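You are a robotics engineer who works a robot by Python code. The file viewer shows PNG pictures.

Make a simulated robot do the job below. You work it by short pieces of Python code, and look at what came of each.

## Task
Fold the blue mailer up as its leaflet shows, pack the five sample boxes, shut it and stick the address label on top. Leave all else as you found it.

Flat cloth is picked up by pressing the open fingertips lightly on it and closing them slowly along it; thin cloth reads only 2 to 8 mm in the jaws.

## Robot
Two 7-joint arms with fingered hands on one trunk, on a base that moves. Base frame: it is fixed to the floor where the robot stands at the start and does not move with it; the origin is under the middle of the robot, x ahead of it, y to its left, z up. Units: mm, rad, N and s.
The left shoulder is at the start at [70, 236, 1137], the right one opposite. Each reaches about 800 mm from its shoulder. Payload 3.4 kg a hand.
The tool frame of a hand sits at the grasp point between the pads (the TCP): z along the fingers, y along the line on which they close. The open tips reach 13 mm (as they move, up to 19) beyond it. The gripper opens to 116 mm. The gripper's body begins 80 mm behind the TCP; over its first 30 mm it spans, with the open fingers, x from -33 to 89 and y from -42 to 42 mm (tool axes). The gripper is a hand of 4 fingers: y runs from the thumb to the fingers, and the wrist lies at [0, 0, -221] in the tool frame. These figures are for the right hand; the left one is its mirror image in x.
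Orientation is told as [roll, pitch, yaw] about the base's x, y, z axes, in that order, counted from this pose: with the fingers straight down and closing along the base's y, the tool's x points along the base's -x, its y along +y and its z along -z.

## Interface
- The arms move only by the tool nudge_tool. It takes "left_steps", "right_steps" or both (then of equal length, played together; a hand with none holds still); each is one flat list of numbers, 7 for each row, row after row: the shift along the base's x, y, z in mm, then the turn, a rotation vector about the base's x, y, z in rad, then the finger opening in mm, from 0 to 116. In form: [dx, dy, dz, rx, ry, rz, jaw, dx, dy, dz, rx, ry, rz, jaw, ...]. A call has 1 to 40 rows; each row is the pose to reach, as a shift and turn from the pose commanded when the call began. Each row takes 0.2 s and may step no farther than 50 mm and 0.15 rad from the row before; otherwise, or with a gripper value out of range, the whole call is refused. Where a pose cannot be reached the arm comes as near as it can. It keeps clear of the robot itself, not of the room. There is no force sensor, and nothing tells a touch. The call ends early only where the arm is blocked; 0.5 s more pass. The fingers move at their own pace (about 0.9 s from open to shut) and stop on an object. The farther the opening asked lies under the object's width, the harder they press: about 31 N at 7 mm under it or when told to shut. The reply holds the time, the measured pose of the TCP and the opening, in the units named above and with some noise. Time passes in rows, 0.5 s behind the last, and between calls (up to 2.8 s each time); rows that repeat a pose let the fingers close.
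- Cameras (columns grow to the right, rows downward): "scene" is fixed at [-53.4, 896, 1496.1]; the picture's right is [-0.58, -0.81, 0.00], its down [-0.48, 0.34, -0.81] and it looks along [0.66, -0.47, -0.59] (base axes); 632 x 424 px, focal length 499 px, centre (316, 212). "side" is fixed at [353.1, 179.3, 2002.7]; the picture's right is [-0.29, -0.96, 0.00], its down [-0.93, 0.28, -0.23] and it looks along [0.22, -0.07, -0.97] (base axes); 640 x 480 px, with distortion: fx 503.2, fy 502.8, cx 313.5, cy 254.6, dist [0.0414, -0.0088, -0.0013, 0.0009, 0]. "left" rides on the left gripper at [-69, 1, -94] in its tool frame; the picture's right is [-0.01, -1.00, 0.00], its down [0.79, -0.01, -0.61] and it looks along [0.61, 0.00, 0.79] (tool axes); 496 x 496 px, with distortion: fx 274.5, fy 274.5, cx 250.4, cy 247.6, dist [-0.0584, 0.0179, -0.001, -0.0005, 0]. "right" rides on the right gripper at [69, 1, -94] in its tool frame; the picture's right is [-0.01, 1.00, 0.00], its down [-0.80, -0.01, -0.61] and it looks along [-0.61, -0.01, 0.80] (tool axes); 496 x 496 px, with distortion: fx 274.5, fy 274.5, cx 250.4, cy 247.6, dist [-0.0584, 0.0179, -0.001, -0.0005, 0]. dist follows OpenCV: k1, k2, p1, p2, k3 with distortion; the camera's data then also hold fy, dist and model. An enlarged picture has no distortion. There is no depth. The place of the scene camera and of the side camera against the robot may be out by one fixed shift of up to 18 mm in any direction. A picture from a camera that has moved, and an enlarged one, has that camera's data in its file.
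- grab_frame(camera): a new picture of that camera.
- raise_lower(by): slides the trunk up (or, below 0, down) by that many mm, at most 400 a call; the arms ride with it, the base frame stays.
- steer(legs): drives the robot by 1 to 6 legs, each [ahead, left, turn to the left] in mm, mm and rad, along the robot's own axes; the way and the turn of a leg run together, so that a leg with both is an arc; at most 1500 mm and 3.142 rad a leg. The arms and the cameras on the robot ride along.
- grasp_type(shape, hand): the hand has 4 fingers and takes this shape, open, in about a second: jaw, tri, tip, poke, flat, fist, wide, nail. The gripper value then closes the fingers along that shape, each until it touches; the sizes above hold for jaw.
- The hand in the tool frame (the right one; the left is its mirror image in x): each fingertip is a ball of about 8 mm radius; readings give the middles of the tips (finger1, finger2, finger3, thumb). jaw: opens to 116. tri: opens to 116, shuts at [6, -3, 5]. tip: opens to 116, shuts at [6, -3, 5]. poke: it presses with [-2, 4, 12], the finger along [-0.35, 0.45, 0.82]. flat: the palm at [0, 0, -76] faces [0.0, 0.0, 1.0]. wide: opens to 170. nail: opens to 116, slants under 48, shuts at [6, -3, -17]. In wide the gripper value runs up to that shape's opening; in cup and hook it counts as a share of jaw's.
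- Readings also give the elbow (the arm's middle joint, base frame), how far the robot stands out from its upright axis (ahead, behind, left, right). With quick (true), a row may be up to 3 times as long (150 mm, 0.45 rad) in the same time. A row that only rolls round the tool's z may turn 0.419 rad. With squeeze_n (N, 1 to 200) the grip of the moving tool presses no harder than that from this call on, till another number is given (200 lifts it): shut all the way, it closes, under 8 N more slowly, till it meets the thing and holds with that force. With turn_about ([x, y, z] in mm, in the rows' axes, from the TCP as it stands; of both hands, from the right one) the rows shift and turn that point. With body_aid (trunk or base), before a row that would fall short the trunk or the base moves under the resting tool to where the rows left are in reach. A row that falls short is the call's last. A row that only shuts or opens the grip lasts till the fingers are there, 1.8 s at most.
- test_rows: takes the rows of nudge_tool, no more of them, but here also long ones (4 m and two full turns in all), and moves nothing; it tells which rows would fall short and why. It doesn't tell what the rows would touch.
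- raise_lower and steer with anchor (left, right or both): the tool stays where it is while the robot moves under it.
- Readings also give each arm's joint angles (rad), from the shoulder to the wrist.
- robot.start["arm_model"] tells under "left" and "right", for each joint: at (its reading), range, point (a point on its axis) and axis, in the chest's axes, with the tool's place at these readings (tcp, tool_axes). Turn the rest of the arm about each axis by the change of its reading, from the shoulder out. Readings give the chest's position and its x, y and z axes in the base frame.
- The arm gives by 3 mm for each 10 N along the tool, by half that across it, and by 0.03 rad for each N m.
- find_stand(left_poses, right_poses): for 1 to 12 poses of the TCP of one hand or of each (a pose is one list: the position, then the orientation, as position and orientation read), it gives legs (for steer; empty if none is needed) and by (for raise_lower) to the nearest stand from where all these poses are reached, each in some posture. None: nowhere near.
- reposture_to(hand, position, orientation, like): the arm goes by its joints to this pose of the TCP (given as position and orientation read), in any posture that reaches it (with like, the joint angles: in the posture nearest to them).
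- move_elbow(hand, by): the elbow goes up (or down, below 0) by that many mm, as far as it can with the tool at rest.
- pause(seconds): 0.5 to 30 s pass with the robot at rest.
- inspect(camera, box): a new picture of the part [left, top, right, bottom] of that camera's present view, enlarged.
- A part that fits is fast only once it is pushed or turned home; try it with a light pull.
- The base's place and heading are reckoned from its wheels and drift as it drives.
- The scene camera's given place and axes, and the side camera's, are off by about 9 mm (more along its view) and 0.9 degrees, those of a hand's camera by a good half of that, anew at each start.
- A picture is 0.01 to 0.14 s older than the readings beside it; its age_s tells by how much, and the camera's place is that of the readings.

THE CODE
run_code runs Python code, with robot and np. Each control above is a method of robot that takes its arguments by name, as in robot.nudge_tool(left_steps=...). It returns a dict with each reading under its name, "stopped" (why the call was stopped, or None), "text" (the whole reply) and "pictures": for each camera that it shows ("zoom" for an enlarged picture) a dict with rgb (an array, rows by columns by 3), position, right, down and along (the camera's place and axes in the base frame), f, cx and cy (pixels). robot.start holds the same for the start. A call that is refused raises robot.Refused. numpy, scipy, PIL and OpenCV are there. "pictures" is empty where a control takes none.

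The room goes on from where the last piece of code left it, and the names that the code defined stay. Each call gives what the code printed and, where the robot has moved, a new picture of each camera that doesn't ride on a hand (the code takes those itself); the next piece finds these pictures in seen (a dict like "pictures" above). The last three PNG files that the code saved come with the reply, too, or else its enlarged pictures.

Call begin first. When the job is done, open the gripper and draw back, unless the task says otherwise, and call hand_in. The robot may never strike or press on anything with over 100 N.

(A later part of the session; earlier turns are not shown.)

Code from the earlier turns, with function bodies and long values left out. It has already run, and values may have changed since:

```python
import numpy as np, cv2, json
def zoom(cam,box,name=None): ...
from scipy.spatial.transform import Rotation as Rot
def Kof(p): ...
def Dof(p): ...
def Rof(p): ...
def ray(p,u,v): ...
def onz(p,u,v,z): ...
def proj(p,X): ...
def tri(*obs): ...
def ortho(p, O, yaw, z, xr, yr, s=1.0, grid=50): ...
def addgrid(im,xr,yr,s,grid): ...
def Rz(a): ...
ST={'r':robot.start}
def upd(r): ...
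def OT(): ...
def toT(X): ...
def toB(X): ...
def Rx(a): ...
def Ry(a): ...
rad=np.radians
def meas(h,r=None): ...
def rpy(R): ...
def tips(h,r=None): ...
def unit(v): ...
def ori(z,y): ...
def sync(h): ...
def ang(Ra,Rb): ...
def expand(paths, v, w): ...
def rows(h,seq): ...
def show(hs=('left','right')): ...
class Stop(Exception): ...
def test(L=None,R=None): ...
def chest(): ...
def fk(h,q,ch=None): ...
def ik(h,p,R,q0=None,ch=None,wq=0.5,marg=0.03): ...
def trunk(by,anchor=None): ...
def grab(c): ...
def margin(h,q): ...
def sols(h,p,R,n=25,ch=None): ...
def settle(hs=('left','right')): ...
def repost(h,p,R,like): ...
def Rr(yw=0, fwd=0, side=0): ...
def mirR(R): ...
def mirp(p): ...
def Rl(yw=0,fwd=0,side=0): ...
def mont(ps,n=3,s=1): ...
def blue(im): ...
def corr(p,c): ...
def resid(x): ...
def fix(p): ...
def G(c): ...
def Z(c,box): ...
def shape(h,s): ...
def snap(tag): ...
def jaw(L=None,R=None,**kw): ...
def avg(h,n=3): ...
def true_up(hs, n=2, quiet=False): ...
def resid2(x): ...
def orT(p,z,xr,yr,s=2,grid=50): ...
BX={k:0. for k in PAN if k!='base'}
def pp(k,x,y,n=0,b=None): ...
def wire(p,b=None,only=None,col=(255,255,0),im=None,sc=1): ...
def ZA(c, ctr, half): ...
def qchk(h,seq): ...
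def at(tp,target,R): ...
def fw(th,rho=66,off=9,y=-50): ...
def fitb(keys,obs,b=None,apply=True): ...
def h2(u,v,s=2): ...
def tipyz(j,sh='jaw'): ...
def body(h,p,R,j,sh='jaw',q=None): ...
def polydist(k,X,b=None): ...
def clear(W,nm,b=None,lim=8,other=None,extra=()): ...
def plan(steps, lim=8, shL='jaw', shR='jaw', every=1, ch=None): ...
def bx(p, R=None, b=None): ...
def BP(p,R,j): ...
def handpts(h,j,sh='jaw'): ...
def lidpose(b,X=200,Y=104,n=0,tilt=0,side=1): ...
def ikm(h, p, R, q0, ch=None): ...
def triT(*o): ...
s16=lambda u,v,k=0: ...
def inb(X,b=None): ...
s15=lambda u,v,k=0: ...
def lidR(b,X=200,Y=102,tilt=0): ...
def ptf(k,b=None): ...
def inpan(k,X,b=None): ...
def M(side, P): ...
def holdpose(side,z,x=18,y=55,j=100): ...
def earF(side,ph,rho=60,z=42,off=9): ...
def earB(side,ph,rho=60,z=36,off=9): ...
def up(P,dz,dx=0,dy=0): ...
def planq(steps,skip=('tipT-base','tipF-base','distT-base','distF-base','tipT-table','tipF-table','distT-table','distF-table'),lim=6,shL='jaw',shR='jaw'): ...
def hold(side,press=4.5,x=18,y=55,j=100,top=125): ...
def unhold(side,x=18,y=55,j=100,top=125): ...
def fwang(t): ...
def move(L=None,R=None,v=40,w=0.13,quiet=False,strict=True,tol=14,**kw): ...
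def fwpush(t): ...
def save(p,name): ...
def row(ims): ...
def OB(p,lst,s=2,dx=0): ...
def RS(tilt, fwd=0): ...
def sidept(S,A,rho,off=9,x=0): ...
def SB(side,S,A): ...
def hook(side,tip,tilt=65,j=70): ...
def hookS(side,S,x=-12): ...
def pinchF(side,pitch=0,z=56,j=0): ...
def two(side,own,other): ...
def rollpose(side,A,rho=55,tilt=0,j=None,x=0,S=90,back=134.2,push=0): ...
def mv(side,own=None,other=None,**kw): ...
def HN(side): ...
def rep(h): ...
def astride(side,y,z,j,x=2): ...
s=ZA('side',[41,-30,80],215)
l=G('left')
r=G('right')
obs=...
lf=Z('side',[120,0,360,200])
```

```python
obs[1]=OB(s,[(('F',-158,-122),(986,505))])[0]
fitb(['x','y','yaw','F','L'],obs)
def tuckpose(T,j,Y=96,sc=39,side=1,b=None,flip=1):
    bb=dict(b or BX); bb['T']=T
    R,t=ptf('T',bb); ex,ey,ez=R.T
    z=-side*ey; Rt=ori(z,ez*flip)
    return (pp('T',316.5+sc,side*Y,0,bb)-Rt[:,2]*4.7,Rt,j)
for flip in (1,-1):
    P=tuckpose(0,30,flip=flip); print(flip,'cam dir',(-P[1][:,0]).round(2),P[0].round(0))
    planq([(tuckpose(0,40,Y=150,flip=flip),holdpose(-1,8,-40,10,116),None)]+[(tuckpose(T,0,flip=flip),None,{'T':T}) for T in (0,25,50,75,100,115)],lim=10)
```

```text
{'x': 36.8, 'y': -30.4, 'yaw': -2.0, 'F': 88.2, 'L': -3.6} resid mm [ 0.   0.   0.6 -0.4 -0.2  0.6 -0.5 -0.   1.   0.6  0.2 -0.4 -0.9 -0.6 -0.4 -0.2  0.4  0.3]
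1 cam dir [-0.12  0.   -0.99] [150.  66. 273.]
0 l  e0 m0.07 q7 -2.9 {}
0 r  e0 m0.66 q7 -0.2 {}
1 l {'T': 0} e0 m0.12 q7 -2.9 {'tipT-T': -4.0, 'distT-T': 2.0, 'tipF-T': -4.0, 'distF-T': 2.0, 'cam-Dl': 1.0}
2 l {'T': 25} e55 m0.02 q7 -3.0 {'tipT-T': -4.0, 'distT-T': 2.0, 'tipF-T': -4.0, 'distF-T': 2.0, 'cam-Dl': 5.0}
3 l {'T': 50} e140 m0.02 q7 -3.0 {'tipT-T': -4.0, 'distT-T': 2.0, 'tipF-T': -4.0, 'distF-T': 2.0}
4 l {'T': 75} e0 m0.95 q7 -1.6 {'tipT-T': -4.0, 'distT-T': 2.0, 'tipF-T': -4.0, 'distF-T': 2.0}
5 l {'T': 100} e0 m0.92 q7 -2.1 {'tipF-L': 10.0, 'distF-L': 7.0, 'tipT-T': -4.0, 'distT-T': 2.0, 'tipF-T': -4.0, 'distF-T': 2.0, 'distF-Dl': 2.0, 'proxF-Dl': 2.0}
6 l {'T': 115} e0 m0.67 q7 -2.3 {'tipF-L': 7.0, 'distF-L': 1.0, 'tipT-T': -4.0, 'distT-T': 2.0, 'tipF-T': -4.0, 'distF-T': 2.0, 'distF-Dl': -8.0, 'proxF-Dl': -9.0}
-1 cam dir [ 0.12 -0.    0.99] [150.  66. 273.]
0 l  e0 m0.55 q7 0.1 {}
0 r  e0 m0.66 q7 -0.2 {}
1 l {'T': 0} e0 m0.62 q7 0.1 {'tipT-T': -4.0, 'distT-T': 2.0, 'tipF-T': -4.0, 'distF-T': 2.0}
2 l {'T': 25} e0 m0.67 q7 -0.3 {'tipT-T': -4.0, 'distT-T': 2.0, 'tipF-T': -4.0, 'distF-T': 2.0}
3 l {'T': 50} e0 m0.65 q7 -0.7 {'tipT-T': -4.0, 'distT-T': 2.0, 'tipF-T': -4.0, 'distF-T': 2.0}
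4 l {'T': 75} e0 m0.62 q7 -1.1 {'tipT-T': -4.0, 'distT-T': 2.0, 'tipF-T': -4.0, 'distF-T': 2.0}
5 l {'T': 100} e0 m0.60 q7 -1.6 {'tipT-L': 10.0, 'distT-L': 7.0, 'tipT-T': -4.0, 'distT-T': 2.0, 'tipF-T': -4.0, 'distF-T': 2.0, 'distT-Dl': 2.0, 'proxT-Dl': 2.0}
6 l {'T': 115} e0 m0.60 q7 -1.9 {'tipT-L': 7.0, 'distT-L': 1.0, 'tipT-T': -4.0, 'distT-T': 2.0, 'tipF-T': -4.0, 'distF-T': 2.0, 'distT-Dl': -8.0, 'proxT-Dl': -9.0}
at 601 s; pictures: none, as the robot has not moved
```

```python
def interp(P,Q,n):
    rv=Rot.from_matrix(Q[1]@P[1].T).as_rotvec()
    return [(np.array(P[0])+(np.array(Q[0])-np.array(P[0]))*t,Rot.from_rotvec(rv*t).as_matrix()@P[1],P[2]+(Q[2]-P[2])*t) for t in np.linspace(0,1,n+1)[1:]]
Rp=[holdpose(-1,115,-25,10,70),holdpose(-1,45,-38,10,100),holdpose(-1,22,-40,10,116)]
A=up(astride(1,250,150,45),0,20); Bq=tuckpose(0,44,Y=215,flip=-1); C=tuckpose(0,44,Y=135,flip=-1)
planq([(None,p,None) for p in Rp]+[(p,None,None) for p in [A]+interp(A,Bq,5)+[C]],lim=12)
```

```text
0 r  e0 m0.59 q7 -0.1 {}
1 r  e0 m0.72 q7 -0.1 {}
2 r  e0 m0.76 q7 -0.1 {}
3 l  e0 m0.58 q7 -0.7 {}
4 l  e0 m0.59 q7 -0.7 {}
5 l  e0 m0.56 q7 -0.8 {}
6 l  e0 m0.36 q7 -0.6 {}
7 l  e0 m0.29 q7 -0.3 {}
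8 l  e0 m0.40 q7 0.0 {}
9 l  e0 m0.58 q7 0.1 {}
at 601 s; pictures: none, as the robot has not moved
```

```python
move(R=Rp,v=40,quiet=True); true_up('right',1,True)
move(R=[holdpose(-1,8,-40,10,116)],v=8,quiet=True); rep('right')
move(L=[A,Bq,C],v=40,quiet=True); true_up('left',1,True); show()
s=ZA('side',[60,30,130],240); l=G('left')
save(row([wire(s,sc=2)]),'a.png'); save(row([wire(l,sc=2)]),'b.png')
```

```text
err [-1.  -1.5  5.4] rot [ 0.1 -0.   0. ] w 116.0 tips [[-60.0, 53.0, 8.0], [-22.0, 55.0, 8.0]]
left p [152.3 106.8 274.8] err [0.7 1.5 1.4] rot [-0.1  0.   0.3] w 45.1 q [ 0.65  0.68 -0.7   1.23  2.48 -1.33  0.04] elb [-137.  384.  316.]
right p [ -4.4 -40.5  13.5] err [-0.8 -1.5  5.5] rot [0.  0.1 0.1] w 115.6 q [ 0.9   0.39 -1.62  1.66  0.92 -1.35 -0.18] elb [ -91. -322.  317.]
at 613 s; pictures: scene, side, a.png, b.png
```

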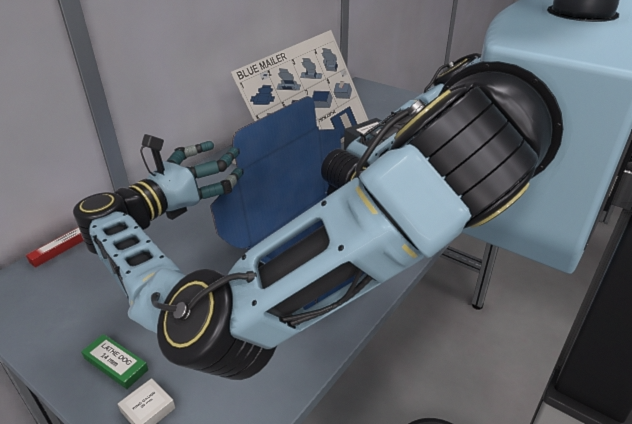

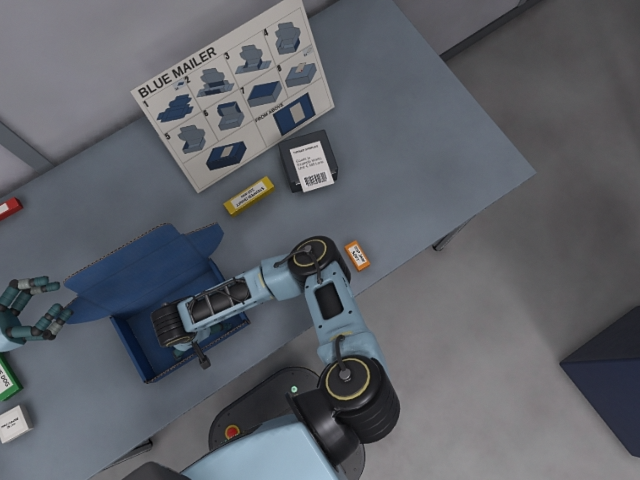

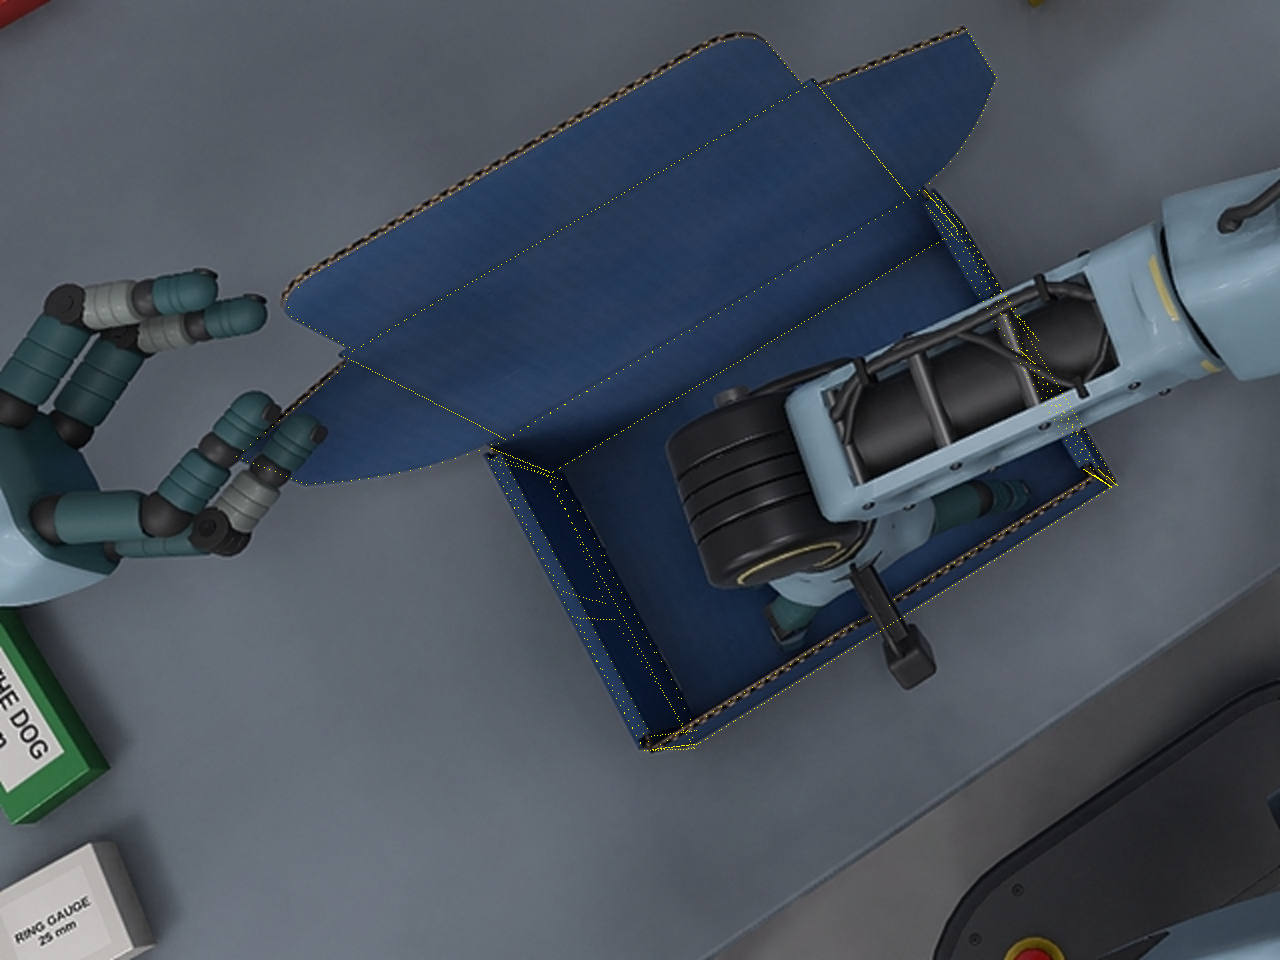

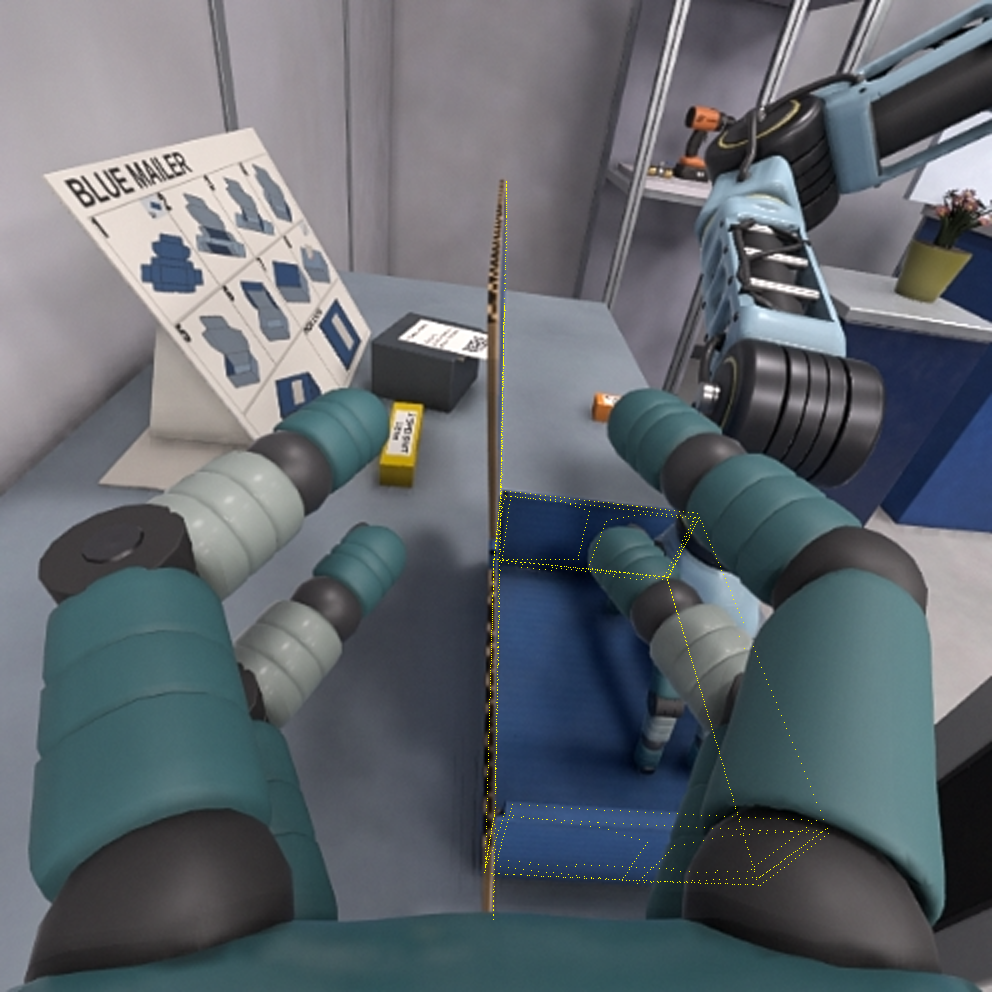

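```python
BX0=dict(BX)
move(L=[tuckpose(0,30,Y=94,flip=-1)],v=20,quiet=True)
move(L=[tuckpose(0,0,Y=94,flip=-1)]*3,quiet=True,squeeze_n=200); rep('left')
move(L=[tuckpose(T,0,Y=94,flip=-1) for T in np.arange(5,51,5)],quiet=True,tol=9); rep('left'); rep('right')
BX['T']=50
s=ZA('side',[60,30,130],240); l=G('left'); c=ZA('scene',[100,0,200],200)
save(row([wire(s,sc=1),wire(c,sc=1)]),'a.png'); save(row([wire(l,sc=2)]),'b.png')
```

```text
err [ 0.1 -1.6  0.9] rot [ 0.  -0.   0.2] w 1.4 tips [[119.0, 93.0, 293.0], [115.0, 93.0, 255.0]]
err [ 0.4 -1.6  1.8] rot [-0.2  0.3  0.3] w 1.5 tips [[71.0, 93.0, 284.0], [97.0, 93.0, 256.0]]
err [-0.9 -1.2  5.7] rot [ 0.2 -0.2  0.1] w 116.1 tips [[-60.0, 54.0, 8.0], [-22.0, 55.0, 10.0]]
at 619 s; pictures: scene, side, a.png, b.png
```

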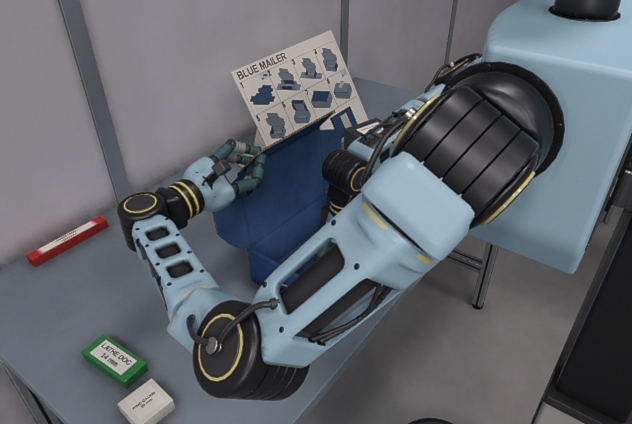

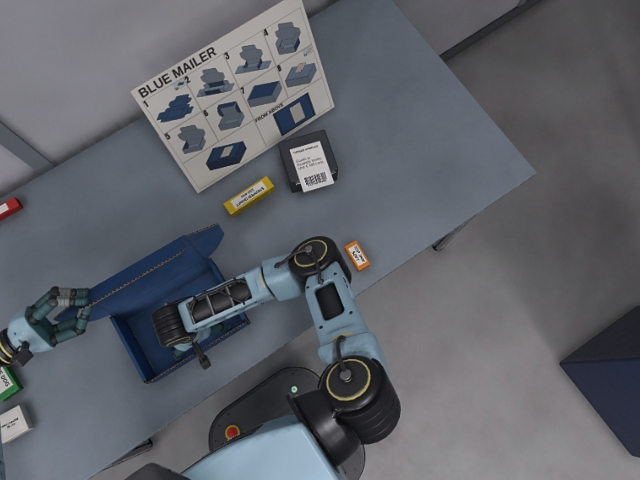

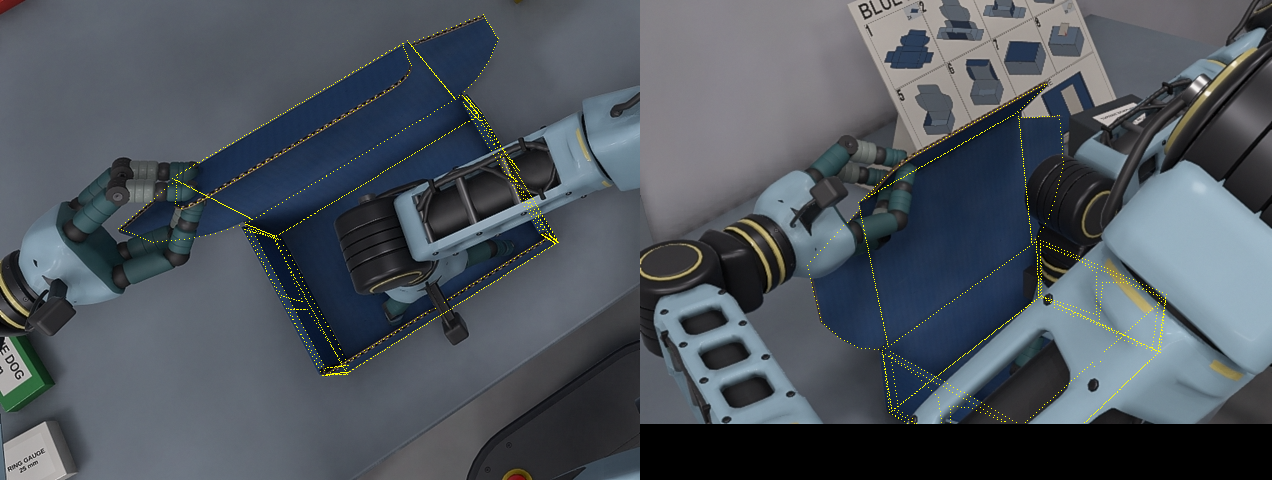

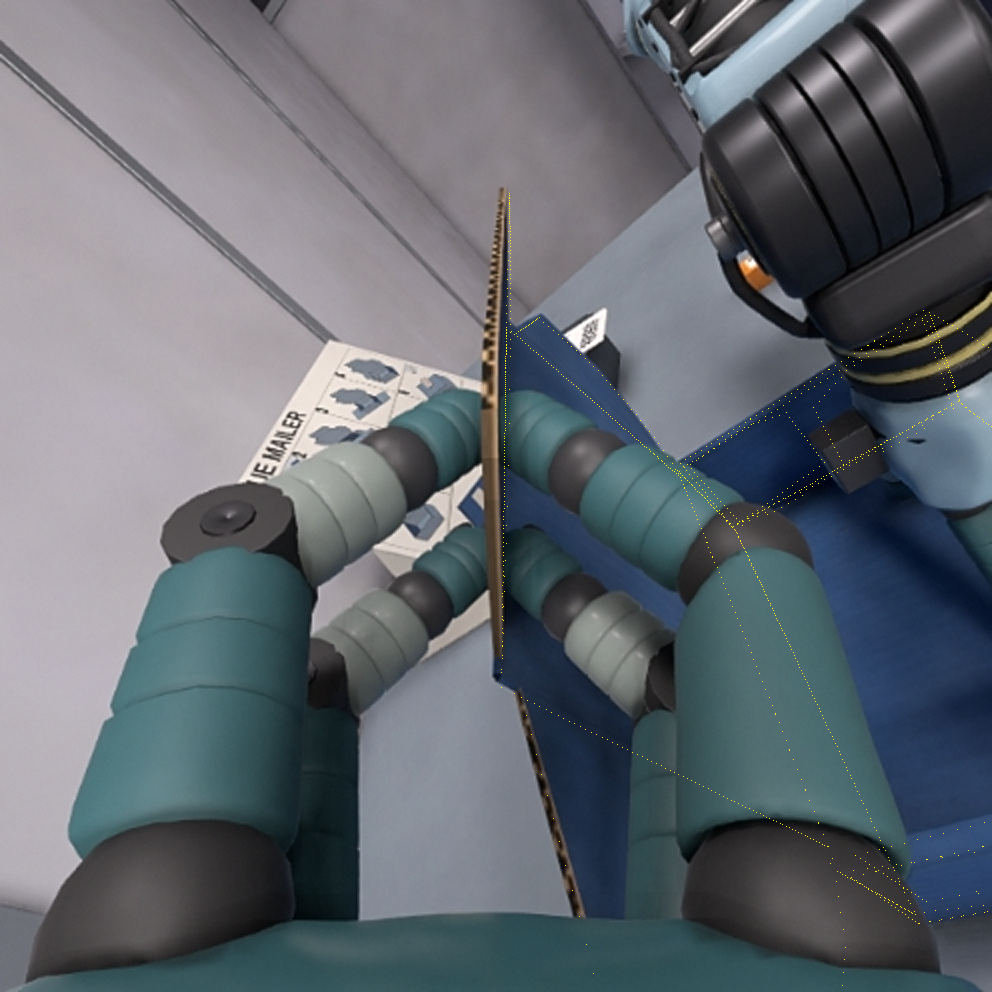

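```python
move(L=[tuckpose(T,0,Y=94,flip=-1) for T in np.arange(55,96,5)],quiet=True,tol=9); rep('left')
BX['T']=95; l0=G('left'); w0=wire(l0,sc=2)
move(L=[tuckpose(T,0,Y=94,flip=-1) for T in np.arange(90,55,-5.6)],quiet=True,tol=9); rep('left')
move(L=[tuckpose(56,44,Y=94,flip=-1)]*3,quiet=True); rep('left')
BX['T']=56
s=ZA('side',[60,30,130],240); l=G('left'); c=ZA('scene',[100,0,200],200)
save(row([wire(s,sc=1),wire(c,sc=1)]),'a.png'); save(row([w0,wire(l,sc=2)]),'b.png')
```

```text
err [ 0.9 -1.7  1.6] rot [-0.6 -0.4 -0.1] w 1.1 tips [[48.0, 93.0, 245.0], [86.0, 93.0, 244.0]]
err [ 2.3 -1.5 -0.2] rot [-0.2 -0.3  0.1] w 1.1 tips [[68.0, 93.0, 277.0], [96.0, 93.0, 253.0]]
err [ 0.6 -1.6 -1.1] rot [-0.1 -0.   0.1] w 44.0 tips [[82.0, 93.0, 295.0], [111.0, 93.0, 270.0]]
at 624 s; pictures: scene, side, a.png, b.png
```

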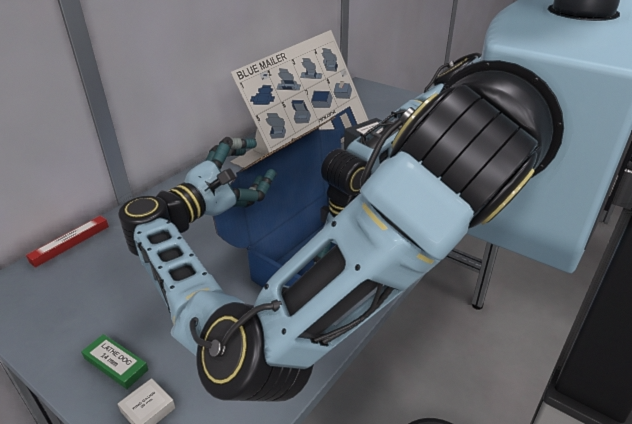

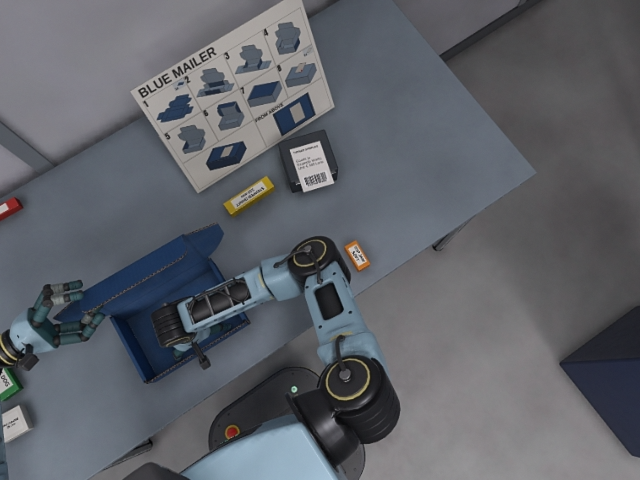

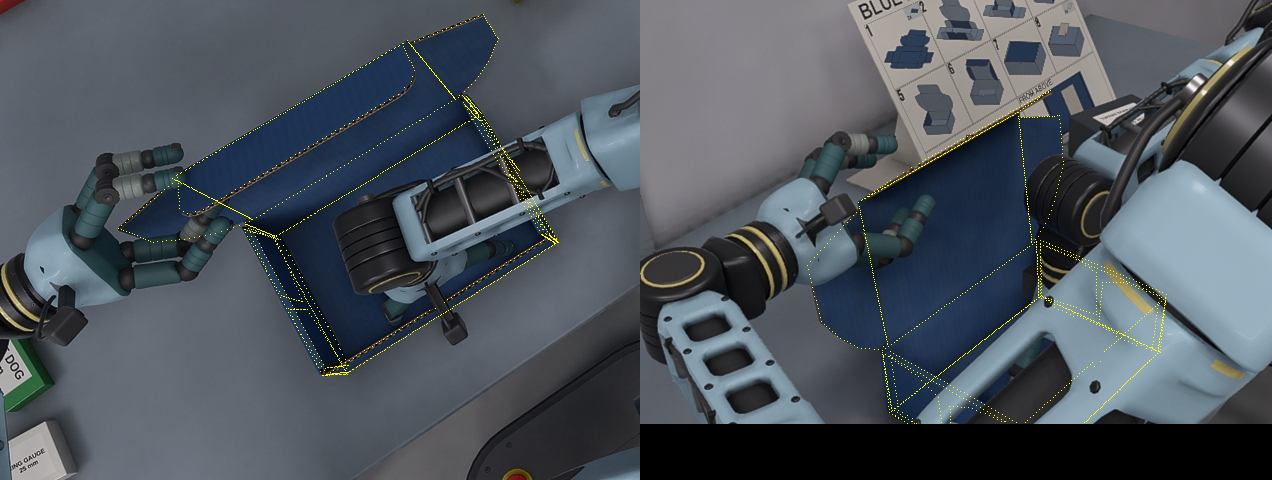

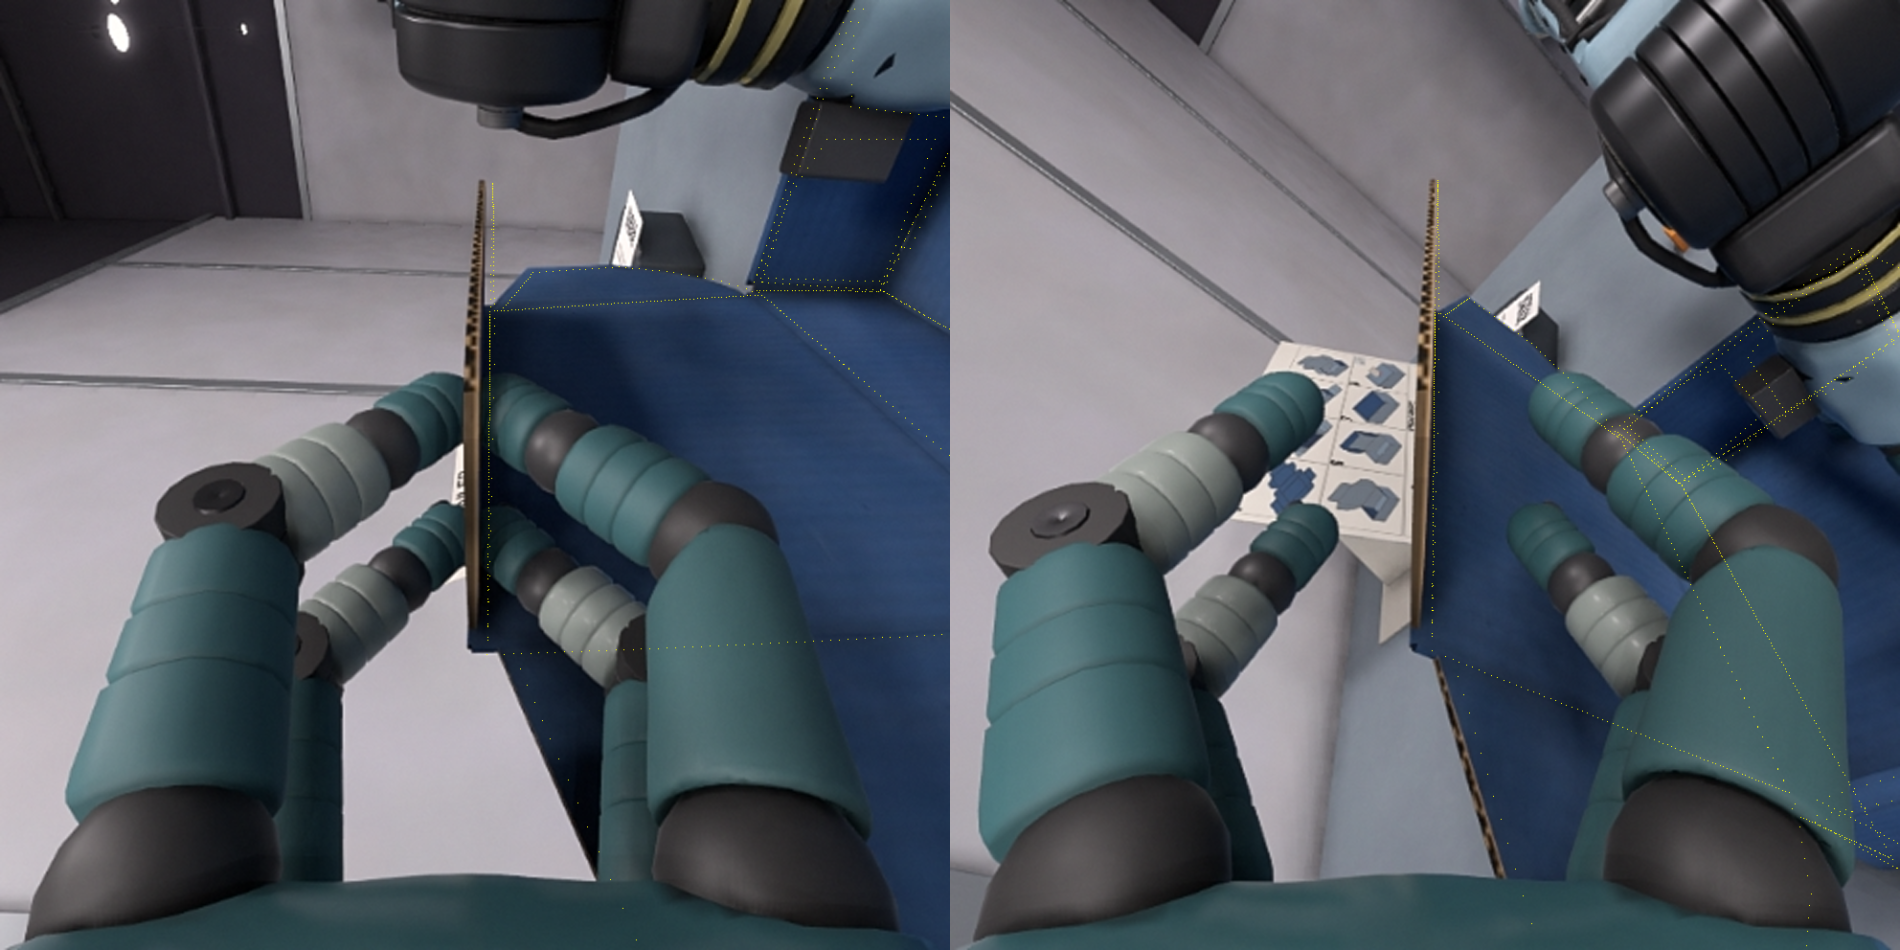

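```python
BX['T']=57
def flappose(D,j,side=1,al=35,uc=108,sc=43,back=0,flip=1,b=None):
    bb=dict(b or BX); k='Dl' if side>0 else 'Dr'; bb[k]=D
    R,t=ptf(k,bb); ex,ey,ez=R.T; ey=ey*side
    z=-(np.sin(rad(al))*ex+np.cos(rad(al))*ey); Rt=ori(z,-ez*flip)
    return (pp(k,158.5+uc,side*(114+sc),0,bb)-z*(4.7+back),Rt,j)
P=flappose(0,30); print('cam dir',(-P[1][:,0]).round(2),P[0].round(0))
A=tuckpose(56,44,Y=205,flip=-1); Bq=flappose(0,44,back=55)
for al in (25,35):
    print('al',al)
    planq([(tuckpose(56,44,Y=Y,flip=-1),None,None) for Y in (120,160,205)]+[(p,None,None) for p in interp(A,flappose(0,44,back=55,al=al),3)]+[(flappose(D_,0,al=al),None,{'Dl':D_}) for D_ in (0,30,60,80,95)],lim=12,skip=('tipT-Dl','tipF-Dl','distT-Dl','distF-Dl','tipT-base','tipF-base','distT-base','distF-base','tipT-table','tipF-table','distT-table','distF-table'))
```

```text
cam dir [ 0.08 -0.58  0.81] [142. 127. 188.]
al 25
0 l  e0 m0.60 q7 -0.9 {}
1 l  e0 m0.56 q7 -0.9 {}
2 l  e0 m0.46 q7 -0.9 {}
3 l  e0 m0.55 q7 -0.6 {}
4 l  e0 m0.60 q7 -0.2 {}
5 l  e0 m0.59 q7 0.1 {}
6 l {'Dl': 0} e0 m0.67 q7 0.1 {}
7 l {'Dl': 30} e0 m0.63 q7 0.6 {}
8 l {'Dl': 60} e0 m0.02 q7 0.3 {}
9 l {'Dl': 80} e7 m0.02 q7 -1.0 {}
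10 l {'Dl': 95} e0 m0.30 q7 -0.9 {'proxT-other wrist': 12.0, 'palm-other wrist': 6.0}
al 35
0 l  e0 m0.60 q7 -0.9 {}
1 l  e0 m0.56 q7 -0.9 {}
2 l  e0 m0.46 q7 -0.9 {}
3 l  e0 m0.60 q7 -0.5 {}
4 l  e0 m0.63 q7 -0.1 {}
5 l  e0 m0.59 q7 0.2 {}
6 l {'Dl': 0} e0 m0.70 q7 0.3 {}
7 l {'Dl': 30} e0 m0.60 q7 1.0 {}
8 l {'Dl': 60} e0 m0.25 q7 2.0 {}
9 l {'Dl': 80} e0 m0.21 q7 2.3 {}
10 l {'Dl': 95} e0 m0.30 q7 2.3 {'proxT-other wrist': 15.0, 'palm-other wrist': 10.0}
at 624 s; pictures: none, as the robot has not moved
```

```python
SK=('tipT-Dl','tipF-Dl','distT-Dl','distF-Dl','tipT-Dr','tipF-Dr','distT-Dr','distF-Dr','tipT-base','tipF-base','distT-base','distF-base','tipT-table','tipF-table','distT-table','distF-table')
def qpath(h,Ps,q=None):
    q=np.array(ST['r'][h+'_joint angles']) if q is None else q
    for P in Ps:
        q,e=ikm(h,P[0],P[1],q); print('  e%.0f m%.2f'%(e,margin(h,q)),np.round(q,2),'elb',fk(h,q)[2][3].round(0))
    return q
for al in (45,55):
    print('al',al)
    planq([(A,holdpose(-1,8,-38,36,116),None),(flappose(0,44,back=55,al=al),None,None)]+[(flappose(D_,0,al=al),None,{'Dl':D_}) for D_ in (0,30,45,60,75,92)],lim=12,skip=SK)
    qpath('left',[A]+[flappose(D_,0,al=al) for D_ in (0,15,30,45,60,75,92)])
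print([j['range'] for j in robot.start['arm_model']['left']['joints']] if 'joints' in robot.start['arm_model']['left'] else robot.start['arm_model']['left'])
```

```text
al 45
0 l  e0 m0.46 q7 -0.9 {}
0 r  e0 m0.69 q7 -0.2 {'tipT-EFr': 10.0, 'distT-EFr': 10.0, 'tipT-Ir': 8.0, 'distT-Ir': 8.0}
1 l  e0 m0.59 q7 0.4 {}
1 r   {'tipT-EFr': 10.0, 'distT-EFr': 10.0, 'tipT-Ir': 8.0, 'distT-Ir': 8.0}
2 l {'Dl': 0} e0 m0.69 q7 0.4 {}
2 r {'Dl': 0}  {'tipT-EFr': 10.0, 'distT-EFr': 10.0, 'tipT-Ir': 8.0, 'distT-Ir': 8.0}
3 l {'Dl': 30} e0 m0.61 q7 1.2 {}
3 r {'Dl': 30}  {'tipT-EFr': 10.0, 'distT-EFr': 10.0, 'tipT-Ir': 8.0, 'distT-Ir': 8.0}
4 l {'Dl': 45} e0 m0.42 q7 1.7 {}
4 r {'Dl': 45}  {'tipT-EFr': 10.0, 'distT-EFr': 10.0, 'tipT-Ir': 8.0, 'distT-Ir': 8.0}
5 l {'Dl': 60} e0 m0.29 q7 2.2 {}
5 r {'Dl': 60}  {'tipT-EFr': 10.0, 'distT-EFr': 10.0, 'tipT-Ir': 8.0, 'distT-Ir': 8.0}
6 l {'Dl': 75} e0 m0.25 q7 2.4 {}
6 r {'Dl': 75}  {'tipT-EFr': 10.0, 'distT-EFr': 10.0, 'tipT-Ir': 8.0, 'distT-Ir': 8.0}
7 l {'Dl': 92} e0 m0.32 q7 2.2 {}
7 r {'Dl': 92}  {'tipT-EFr': 10.0, 'distT-EFr': 10.0, 'tipT-Ir': 8.0, 'distT-Ir': 8.0}
  e0 m0.46 [ 0.44  0.68 -0.37  1.23  2.33 -1.55 -0.91] elb [-175.  395.  298.]
  e0 m0.60 [ 0.8   0.7  -0.82  1.37  1.75 -1.41  0.41] elb [-119.  390.  343.]
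  e0 m0.82 [ 0.67  0.85 -0.79  1.66  1.65 -1.18  0.75] elb [-154.  421.  342.]
  e0 m0.61 [ 0.57  0.94 -0.77  1.91  1.42 -1.01  1.16] elb [-180.  440.  346.]
  e0 m0.42 [ 0.47  0.95 -0.74  2.1   1.06 -1.    1.64] elb [-194.  442.  338.]
  e0 m0.29 [ 0.41  0.85 -0.74  2.22  0.68 -1.16  2.05] elb [-196.  424.  314.]
  e0 m0.25 [ 0.4   0.69 -0.81  2.26  0.37 -1.4   2.34] elb [-187.  389.  286.]
  e0 m0.32 [ 0.12  0.15 -0.62  2.19 -0.2  -1.66  2.17] elb [-238.  256.  216.]
al 55
0 l  e0 m0.46 q7 -0.9 {}
0 r  e0 m0.69 q7 -0.2 {'tipT-EFr': 10.0, 'distT-EFr': 10.0, 'tipT-Ir': 8.0, 'distT-Ir': 8.0}
1 l  e0 m0.58 q7 0.5 {}
1 r   {'tipT-EFr': 10.0, 'distT-EFr': 10.0, 'tipT-Ir': 8.0, 'distT-Ir': 8.0}
2 l {'Dl': 0} e0 m0.68 q7 0.5 {}
2 r {'Dl': 0}  {'tipT-EFr': 10.0, 'distT-EFr': 10.0, 'tipT-Ir': 8.0, 'distT-Ir': 8.0}
3 l {'Dl': 30} e0 m0.64 q7 1.3 {}
3 r {'Dl': 30}  {'tipT-EFr': 10.0, 'distT-EFr': 10.0, 'tipT-Ir': 8.0, 'distT-Ir': 8.0}
4 l {'Dl': 45} e0 m0.49 q7 1.8 {}
4 r {'Dl': 45}  {'tipT-EFr': 10.0, 'distT-EFr': 10.0, 'tipT-Ir': 8.0, 'distT-Ir': 8.0}
5 l {'Dl': 60} e0 m0.38 q7 2.2 {}
5 r {'Dl': 60}  {'tipT-EFr': 10.0, 'distT-EFr': 10.0, 'tipT-Ir': 8.0, 'distT-Ir': 8.0}
6 l {'Dl': 75} e0 m0.35 q7 2.5 {}
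6 r {'Dl': 75}  {'tipT-EFr': 10.0, 'distT-EFr': 10.0, 'tipT-Ir': 8.0, 'distT-Ir': 8.0}
7 l {'Dl': 92} e0 m0.21 q7 2.5 {'proxT-T': 5.0}
7 r {'Dl': 92}  {'tipT-EFr': 10.0, 'distT-EFr': 10.0, 'tipT-Ir': 8.0, 'distT-Ir': 8.0}
  e0 m0.46 [ 0.44  0.68 -0.37  1.23  2.33 -1.55 -0.91] elb [-175.  395.  298.]
  e0 m0.59 [ 0.94  0.71 -0.99  1.41  1.68 -1.42  0.53] elb [-103.  390.  365.]
  e0 m0.75 [ 0.86  0.84 -0.97  1.66  1.58 -1.26  0.88] elb [-129.  417.  365.]
  e0 m0.64 [ 0.81  0.91 -0.97  1.87  1.39 -1.15  1.28] elb [-147.  432.  367.]
  e0 m0.49 [ 0.76  0.93 -0.97  2.03  1.14 -1.15  1.71] elb [-154.  435.  362.]
  e0 m0.38 [ 0.73  0.86 -0.98  2.13  0.88 -1.27  2.11] elb [-150.  423.  349.]
  e0 m0.35 [ 0.74  0.75 -1.03  2.16  0.67 -1.47  2.45] elb [-135.  398.  333.]
  e0 m0.21 [ 0.52  0.42 -0.85  2.11  0.3  -1.8   2.53] elb [-148.  322.  269.]
{'at': [0.50283, 1.46189, -0.06912, 2.02999, 1.68128, -2.00294, 2.0848], 'range': [[-1.15192, 2.96706], [-0.40143, 2.56563], [-2.56563, 2.56563], [0.03491, 2.51327], [-2.86234, 2.86234], [-2.00713, 2.00713], [-3.00197, 3.00197]], 'point': [[68.0, 169.1, 0.2], [68.0, 236.0, 0.2], [72.3, 317.6, -7.6], [108.4, 507.7, -13.7], [197.9, 489.7, 30.1], [360.8, 397.3, 116.9], [360.9, 397.4, 61.9]], 'axis': [[0.0, -1.0, -0.0001], [0.8754, 0.0, 0.4835], [-0.0526, -0.9941, 0.0951], [0.419, -0.1084, -0.9015], [-0.7892, 0.4474, -0.4206], [-0.4924, -0.8704, -0.0019], [-0.0027, -0.0007, 1.0]], 'slides': [False, False, False, False, False, False, False], 'tcp': [361.4, 397.5, -104.5], 'tool_axes': [[-1.0, 0.0009, -0.0027], [0.0009, 1.0, 0.0007], [0.0027, 0.0007, -1.0]]}
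at 624 s; pictures: none, as the robot has not moved
```

```python
AL=48
planq([(flappose(D_,0,al=AL),None,{'Dl':D_}) for D_ in (0,30,60,75,90)],lim=14,skip=SK)
move(L=[tuckpose(56,44,Y=205,flip=-1)],v=35,quiet=True)
move(L=[flappose(0,44,back=62,al=AL)],v=35,quiet=True); true_up('left',1,True); show()
s=ZA('side',[60,30,130],240); l=G('left')
save(row([wire(s,sc=2)]),'a.png'); save(row([wire(l,sc=2)]),'b.png')
```

```text
0 l {'Dl': 0} e0 m0.60 q7 0.4 {}
0 r {'Dl': 0}  {'tipT-F': 13.0, 'distT-F': 13.0, 'proxT-F': 12.0, 'tipF-F': 13.0, 'distF-F': 13.0, 'proxF-F': 12.0}
1 l {'Dl': 30} e0 m0.61 q7 1.2 {}
1 r {'Dl': 30}  {'tipT-F': 13.0, 'distT-F': 13.0, 'proxT-F': 12.0, 'tipF-F': 13.0, 'distF-F': 13.0, 'proxF-F': 12.0}
2 l {'Dl': 60} e0 m0.32 q7 2.0 {}
2 r {'Dl': 60}  {'tipT-F': 13.0, 'distT-F': 13.0, 'proxT-F': 12.0, 'tipF-F': 13.0, 'distF-F': 13.0, 'proxF-F': 12.0}
3 l {'Dl': 75} e0 m0.28 q7 2.4 {}
3 r {'Dl': 75}  {'tipT-F': 13.0, 'distT-F': 13.0, 'proxT-F': 12.0, 'tipF-F': 13.0, 'distF-F': 13.0, 'proxF-F': 12.0}
4 l {'Dl': 90} e0 m0.30 q7 2.4 {}
4 r {'Dl': 90}  {'tipT-F': 13.0, 'distT-F': 13.0, 'proxT-F': 12.0, 'tipF-F': 13.0, 'distF-F': 13.0, 'proxF-F': 12.0}
left p [148.8 167.8 234.7] err [-0.2  0.3  0.4] rot [ 0.1 -0.1  0.3] w 44.0 q [ 0.95  0.82 -0.9   1.4   1.84 -1.48  0.44] elb [-114.  414.  380.]
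right p [ -3.6 -40.1  12.4] err [-0.1 -1.1  4.4] rot [0.1 0.1 0. ] w 114.6 q [ 0.9   0.39 -1.62  1.66  0.92 -1.35 -0.18] elb [ -87. -323.  319.]
at 629 s; pictures: scene, side, a.png, b.png
```

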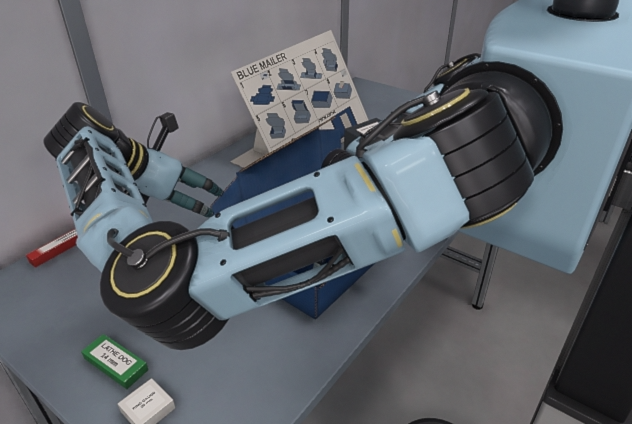

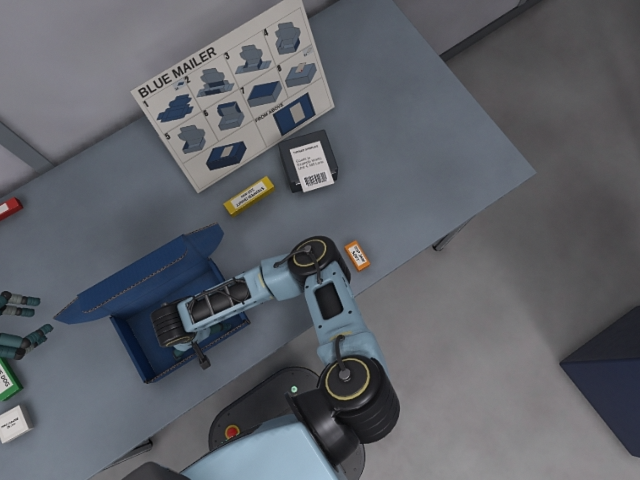

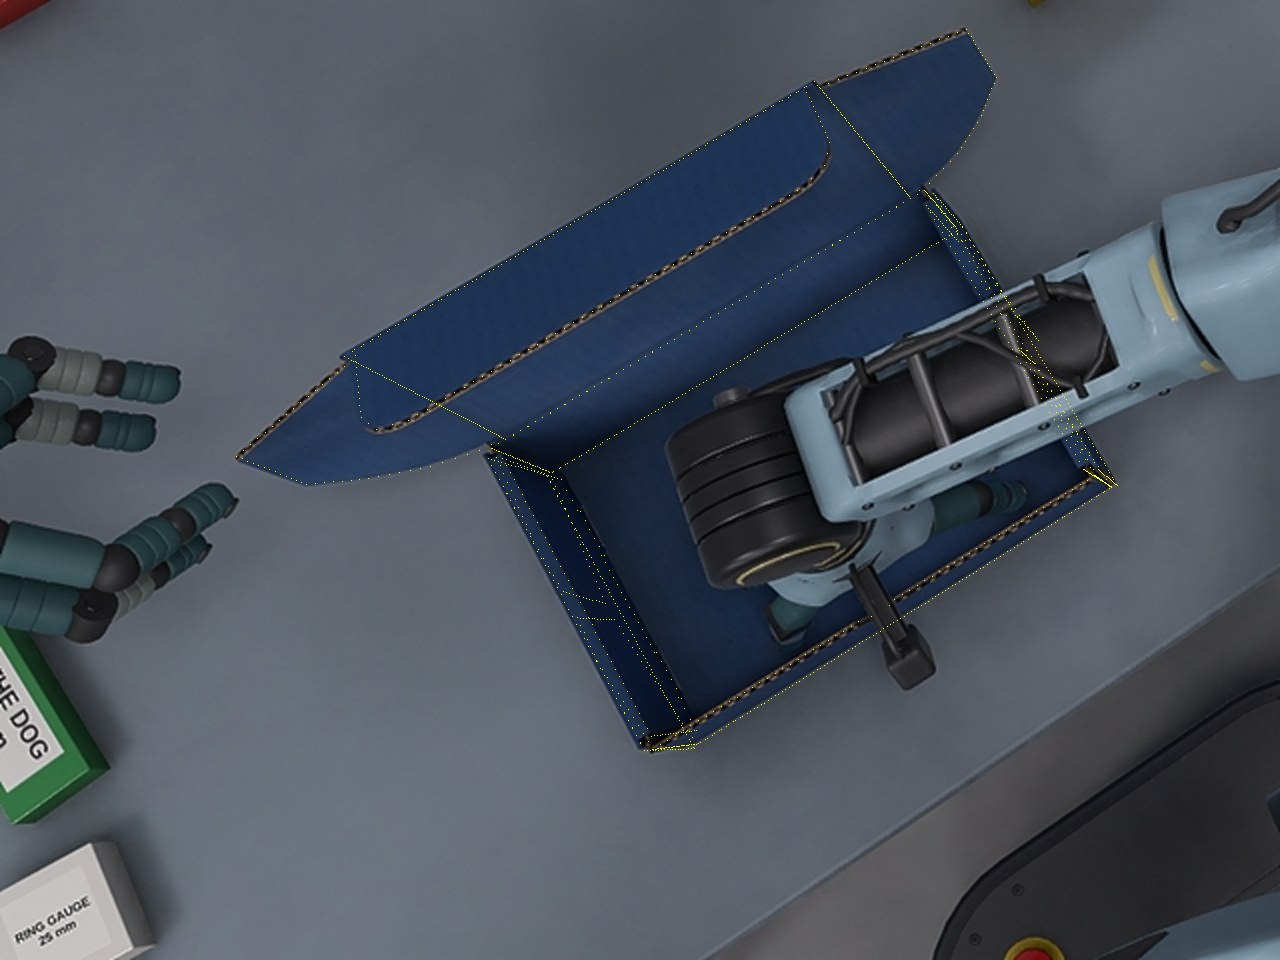

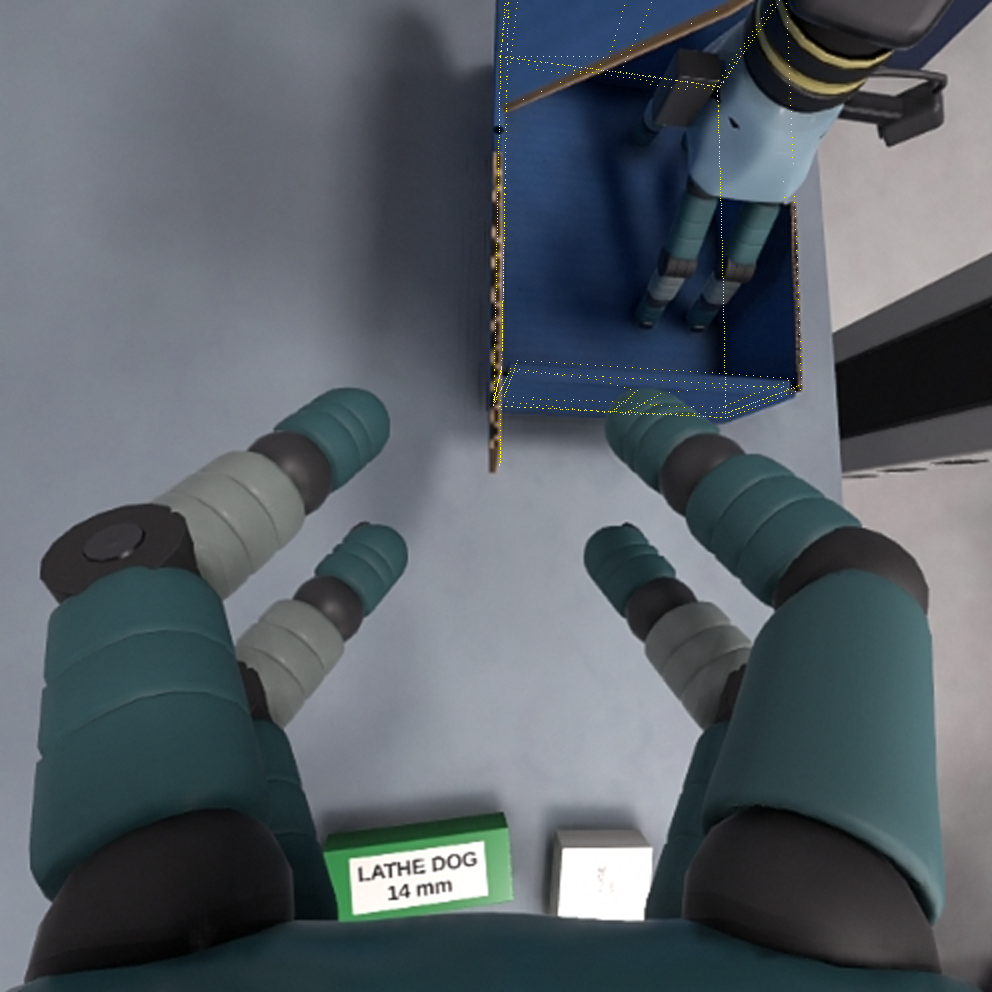

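```python
move(L=[flappose(0,30,back=0,al=AL)],v=20,quiet=True)
move(L=[flappose(0,0,al=AL)]*3,quiet=True,squeeze_n=200); rep('left')
move(L=[flappose(D_,0,al=AL) for D_ in np.arange(3,61,3)],quiet=True,tol=9); rep('left'); rep('right')
BX['Dl']=60
s=ZA('side',[60,30,130],240); l=G('left')
save(row([wire(s,sc=2)]),'a.png'); save(row([wire(l,sc=2)]),'b.png'); show()
```

```text
err [ 0.3 -0.4 -0.6] rot [ 0.3 -0.2  0.3] w 0.0 tips [[108.0, 143.0, 197.0], [105.0, 171.0, 171.0]]
err [0.5 0.7 0.5] rot [-0.   0.  -0.2] w 0.0 tips [[80.0, 135.0, 202.0], [53.0, 149.0, 178.0]]
err [-0.1  1.5  6.4] rot [ 0.1 -0.   0.3] w 115.6 tips [[-60.0, 57.0, 10.0], [-22.0, 57.0, 9.0]]
left p [102.1 105.2 193.9] err [0.5 0.7 0.5] rot [-0.   0.  -0.2] w 0.0 q [ 0.69  0.96 -1.02  2.21  0.78 -1.1   2.18] elb [-168.  438.  359.]
right p [ -3.6 -37.5  14.4] err [-0.1  1.5  6.4] rot [ 0.1 -0.   0.3] w 115.6 q [ 0.9   0.39 -1.62  1.66  0.91 -1.35 -0.18] elb [ -92. -320.  318.]
at 637 s; pictures: scene, side, a.png, b.png
```

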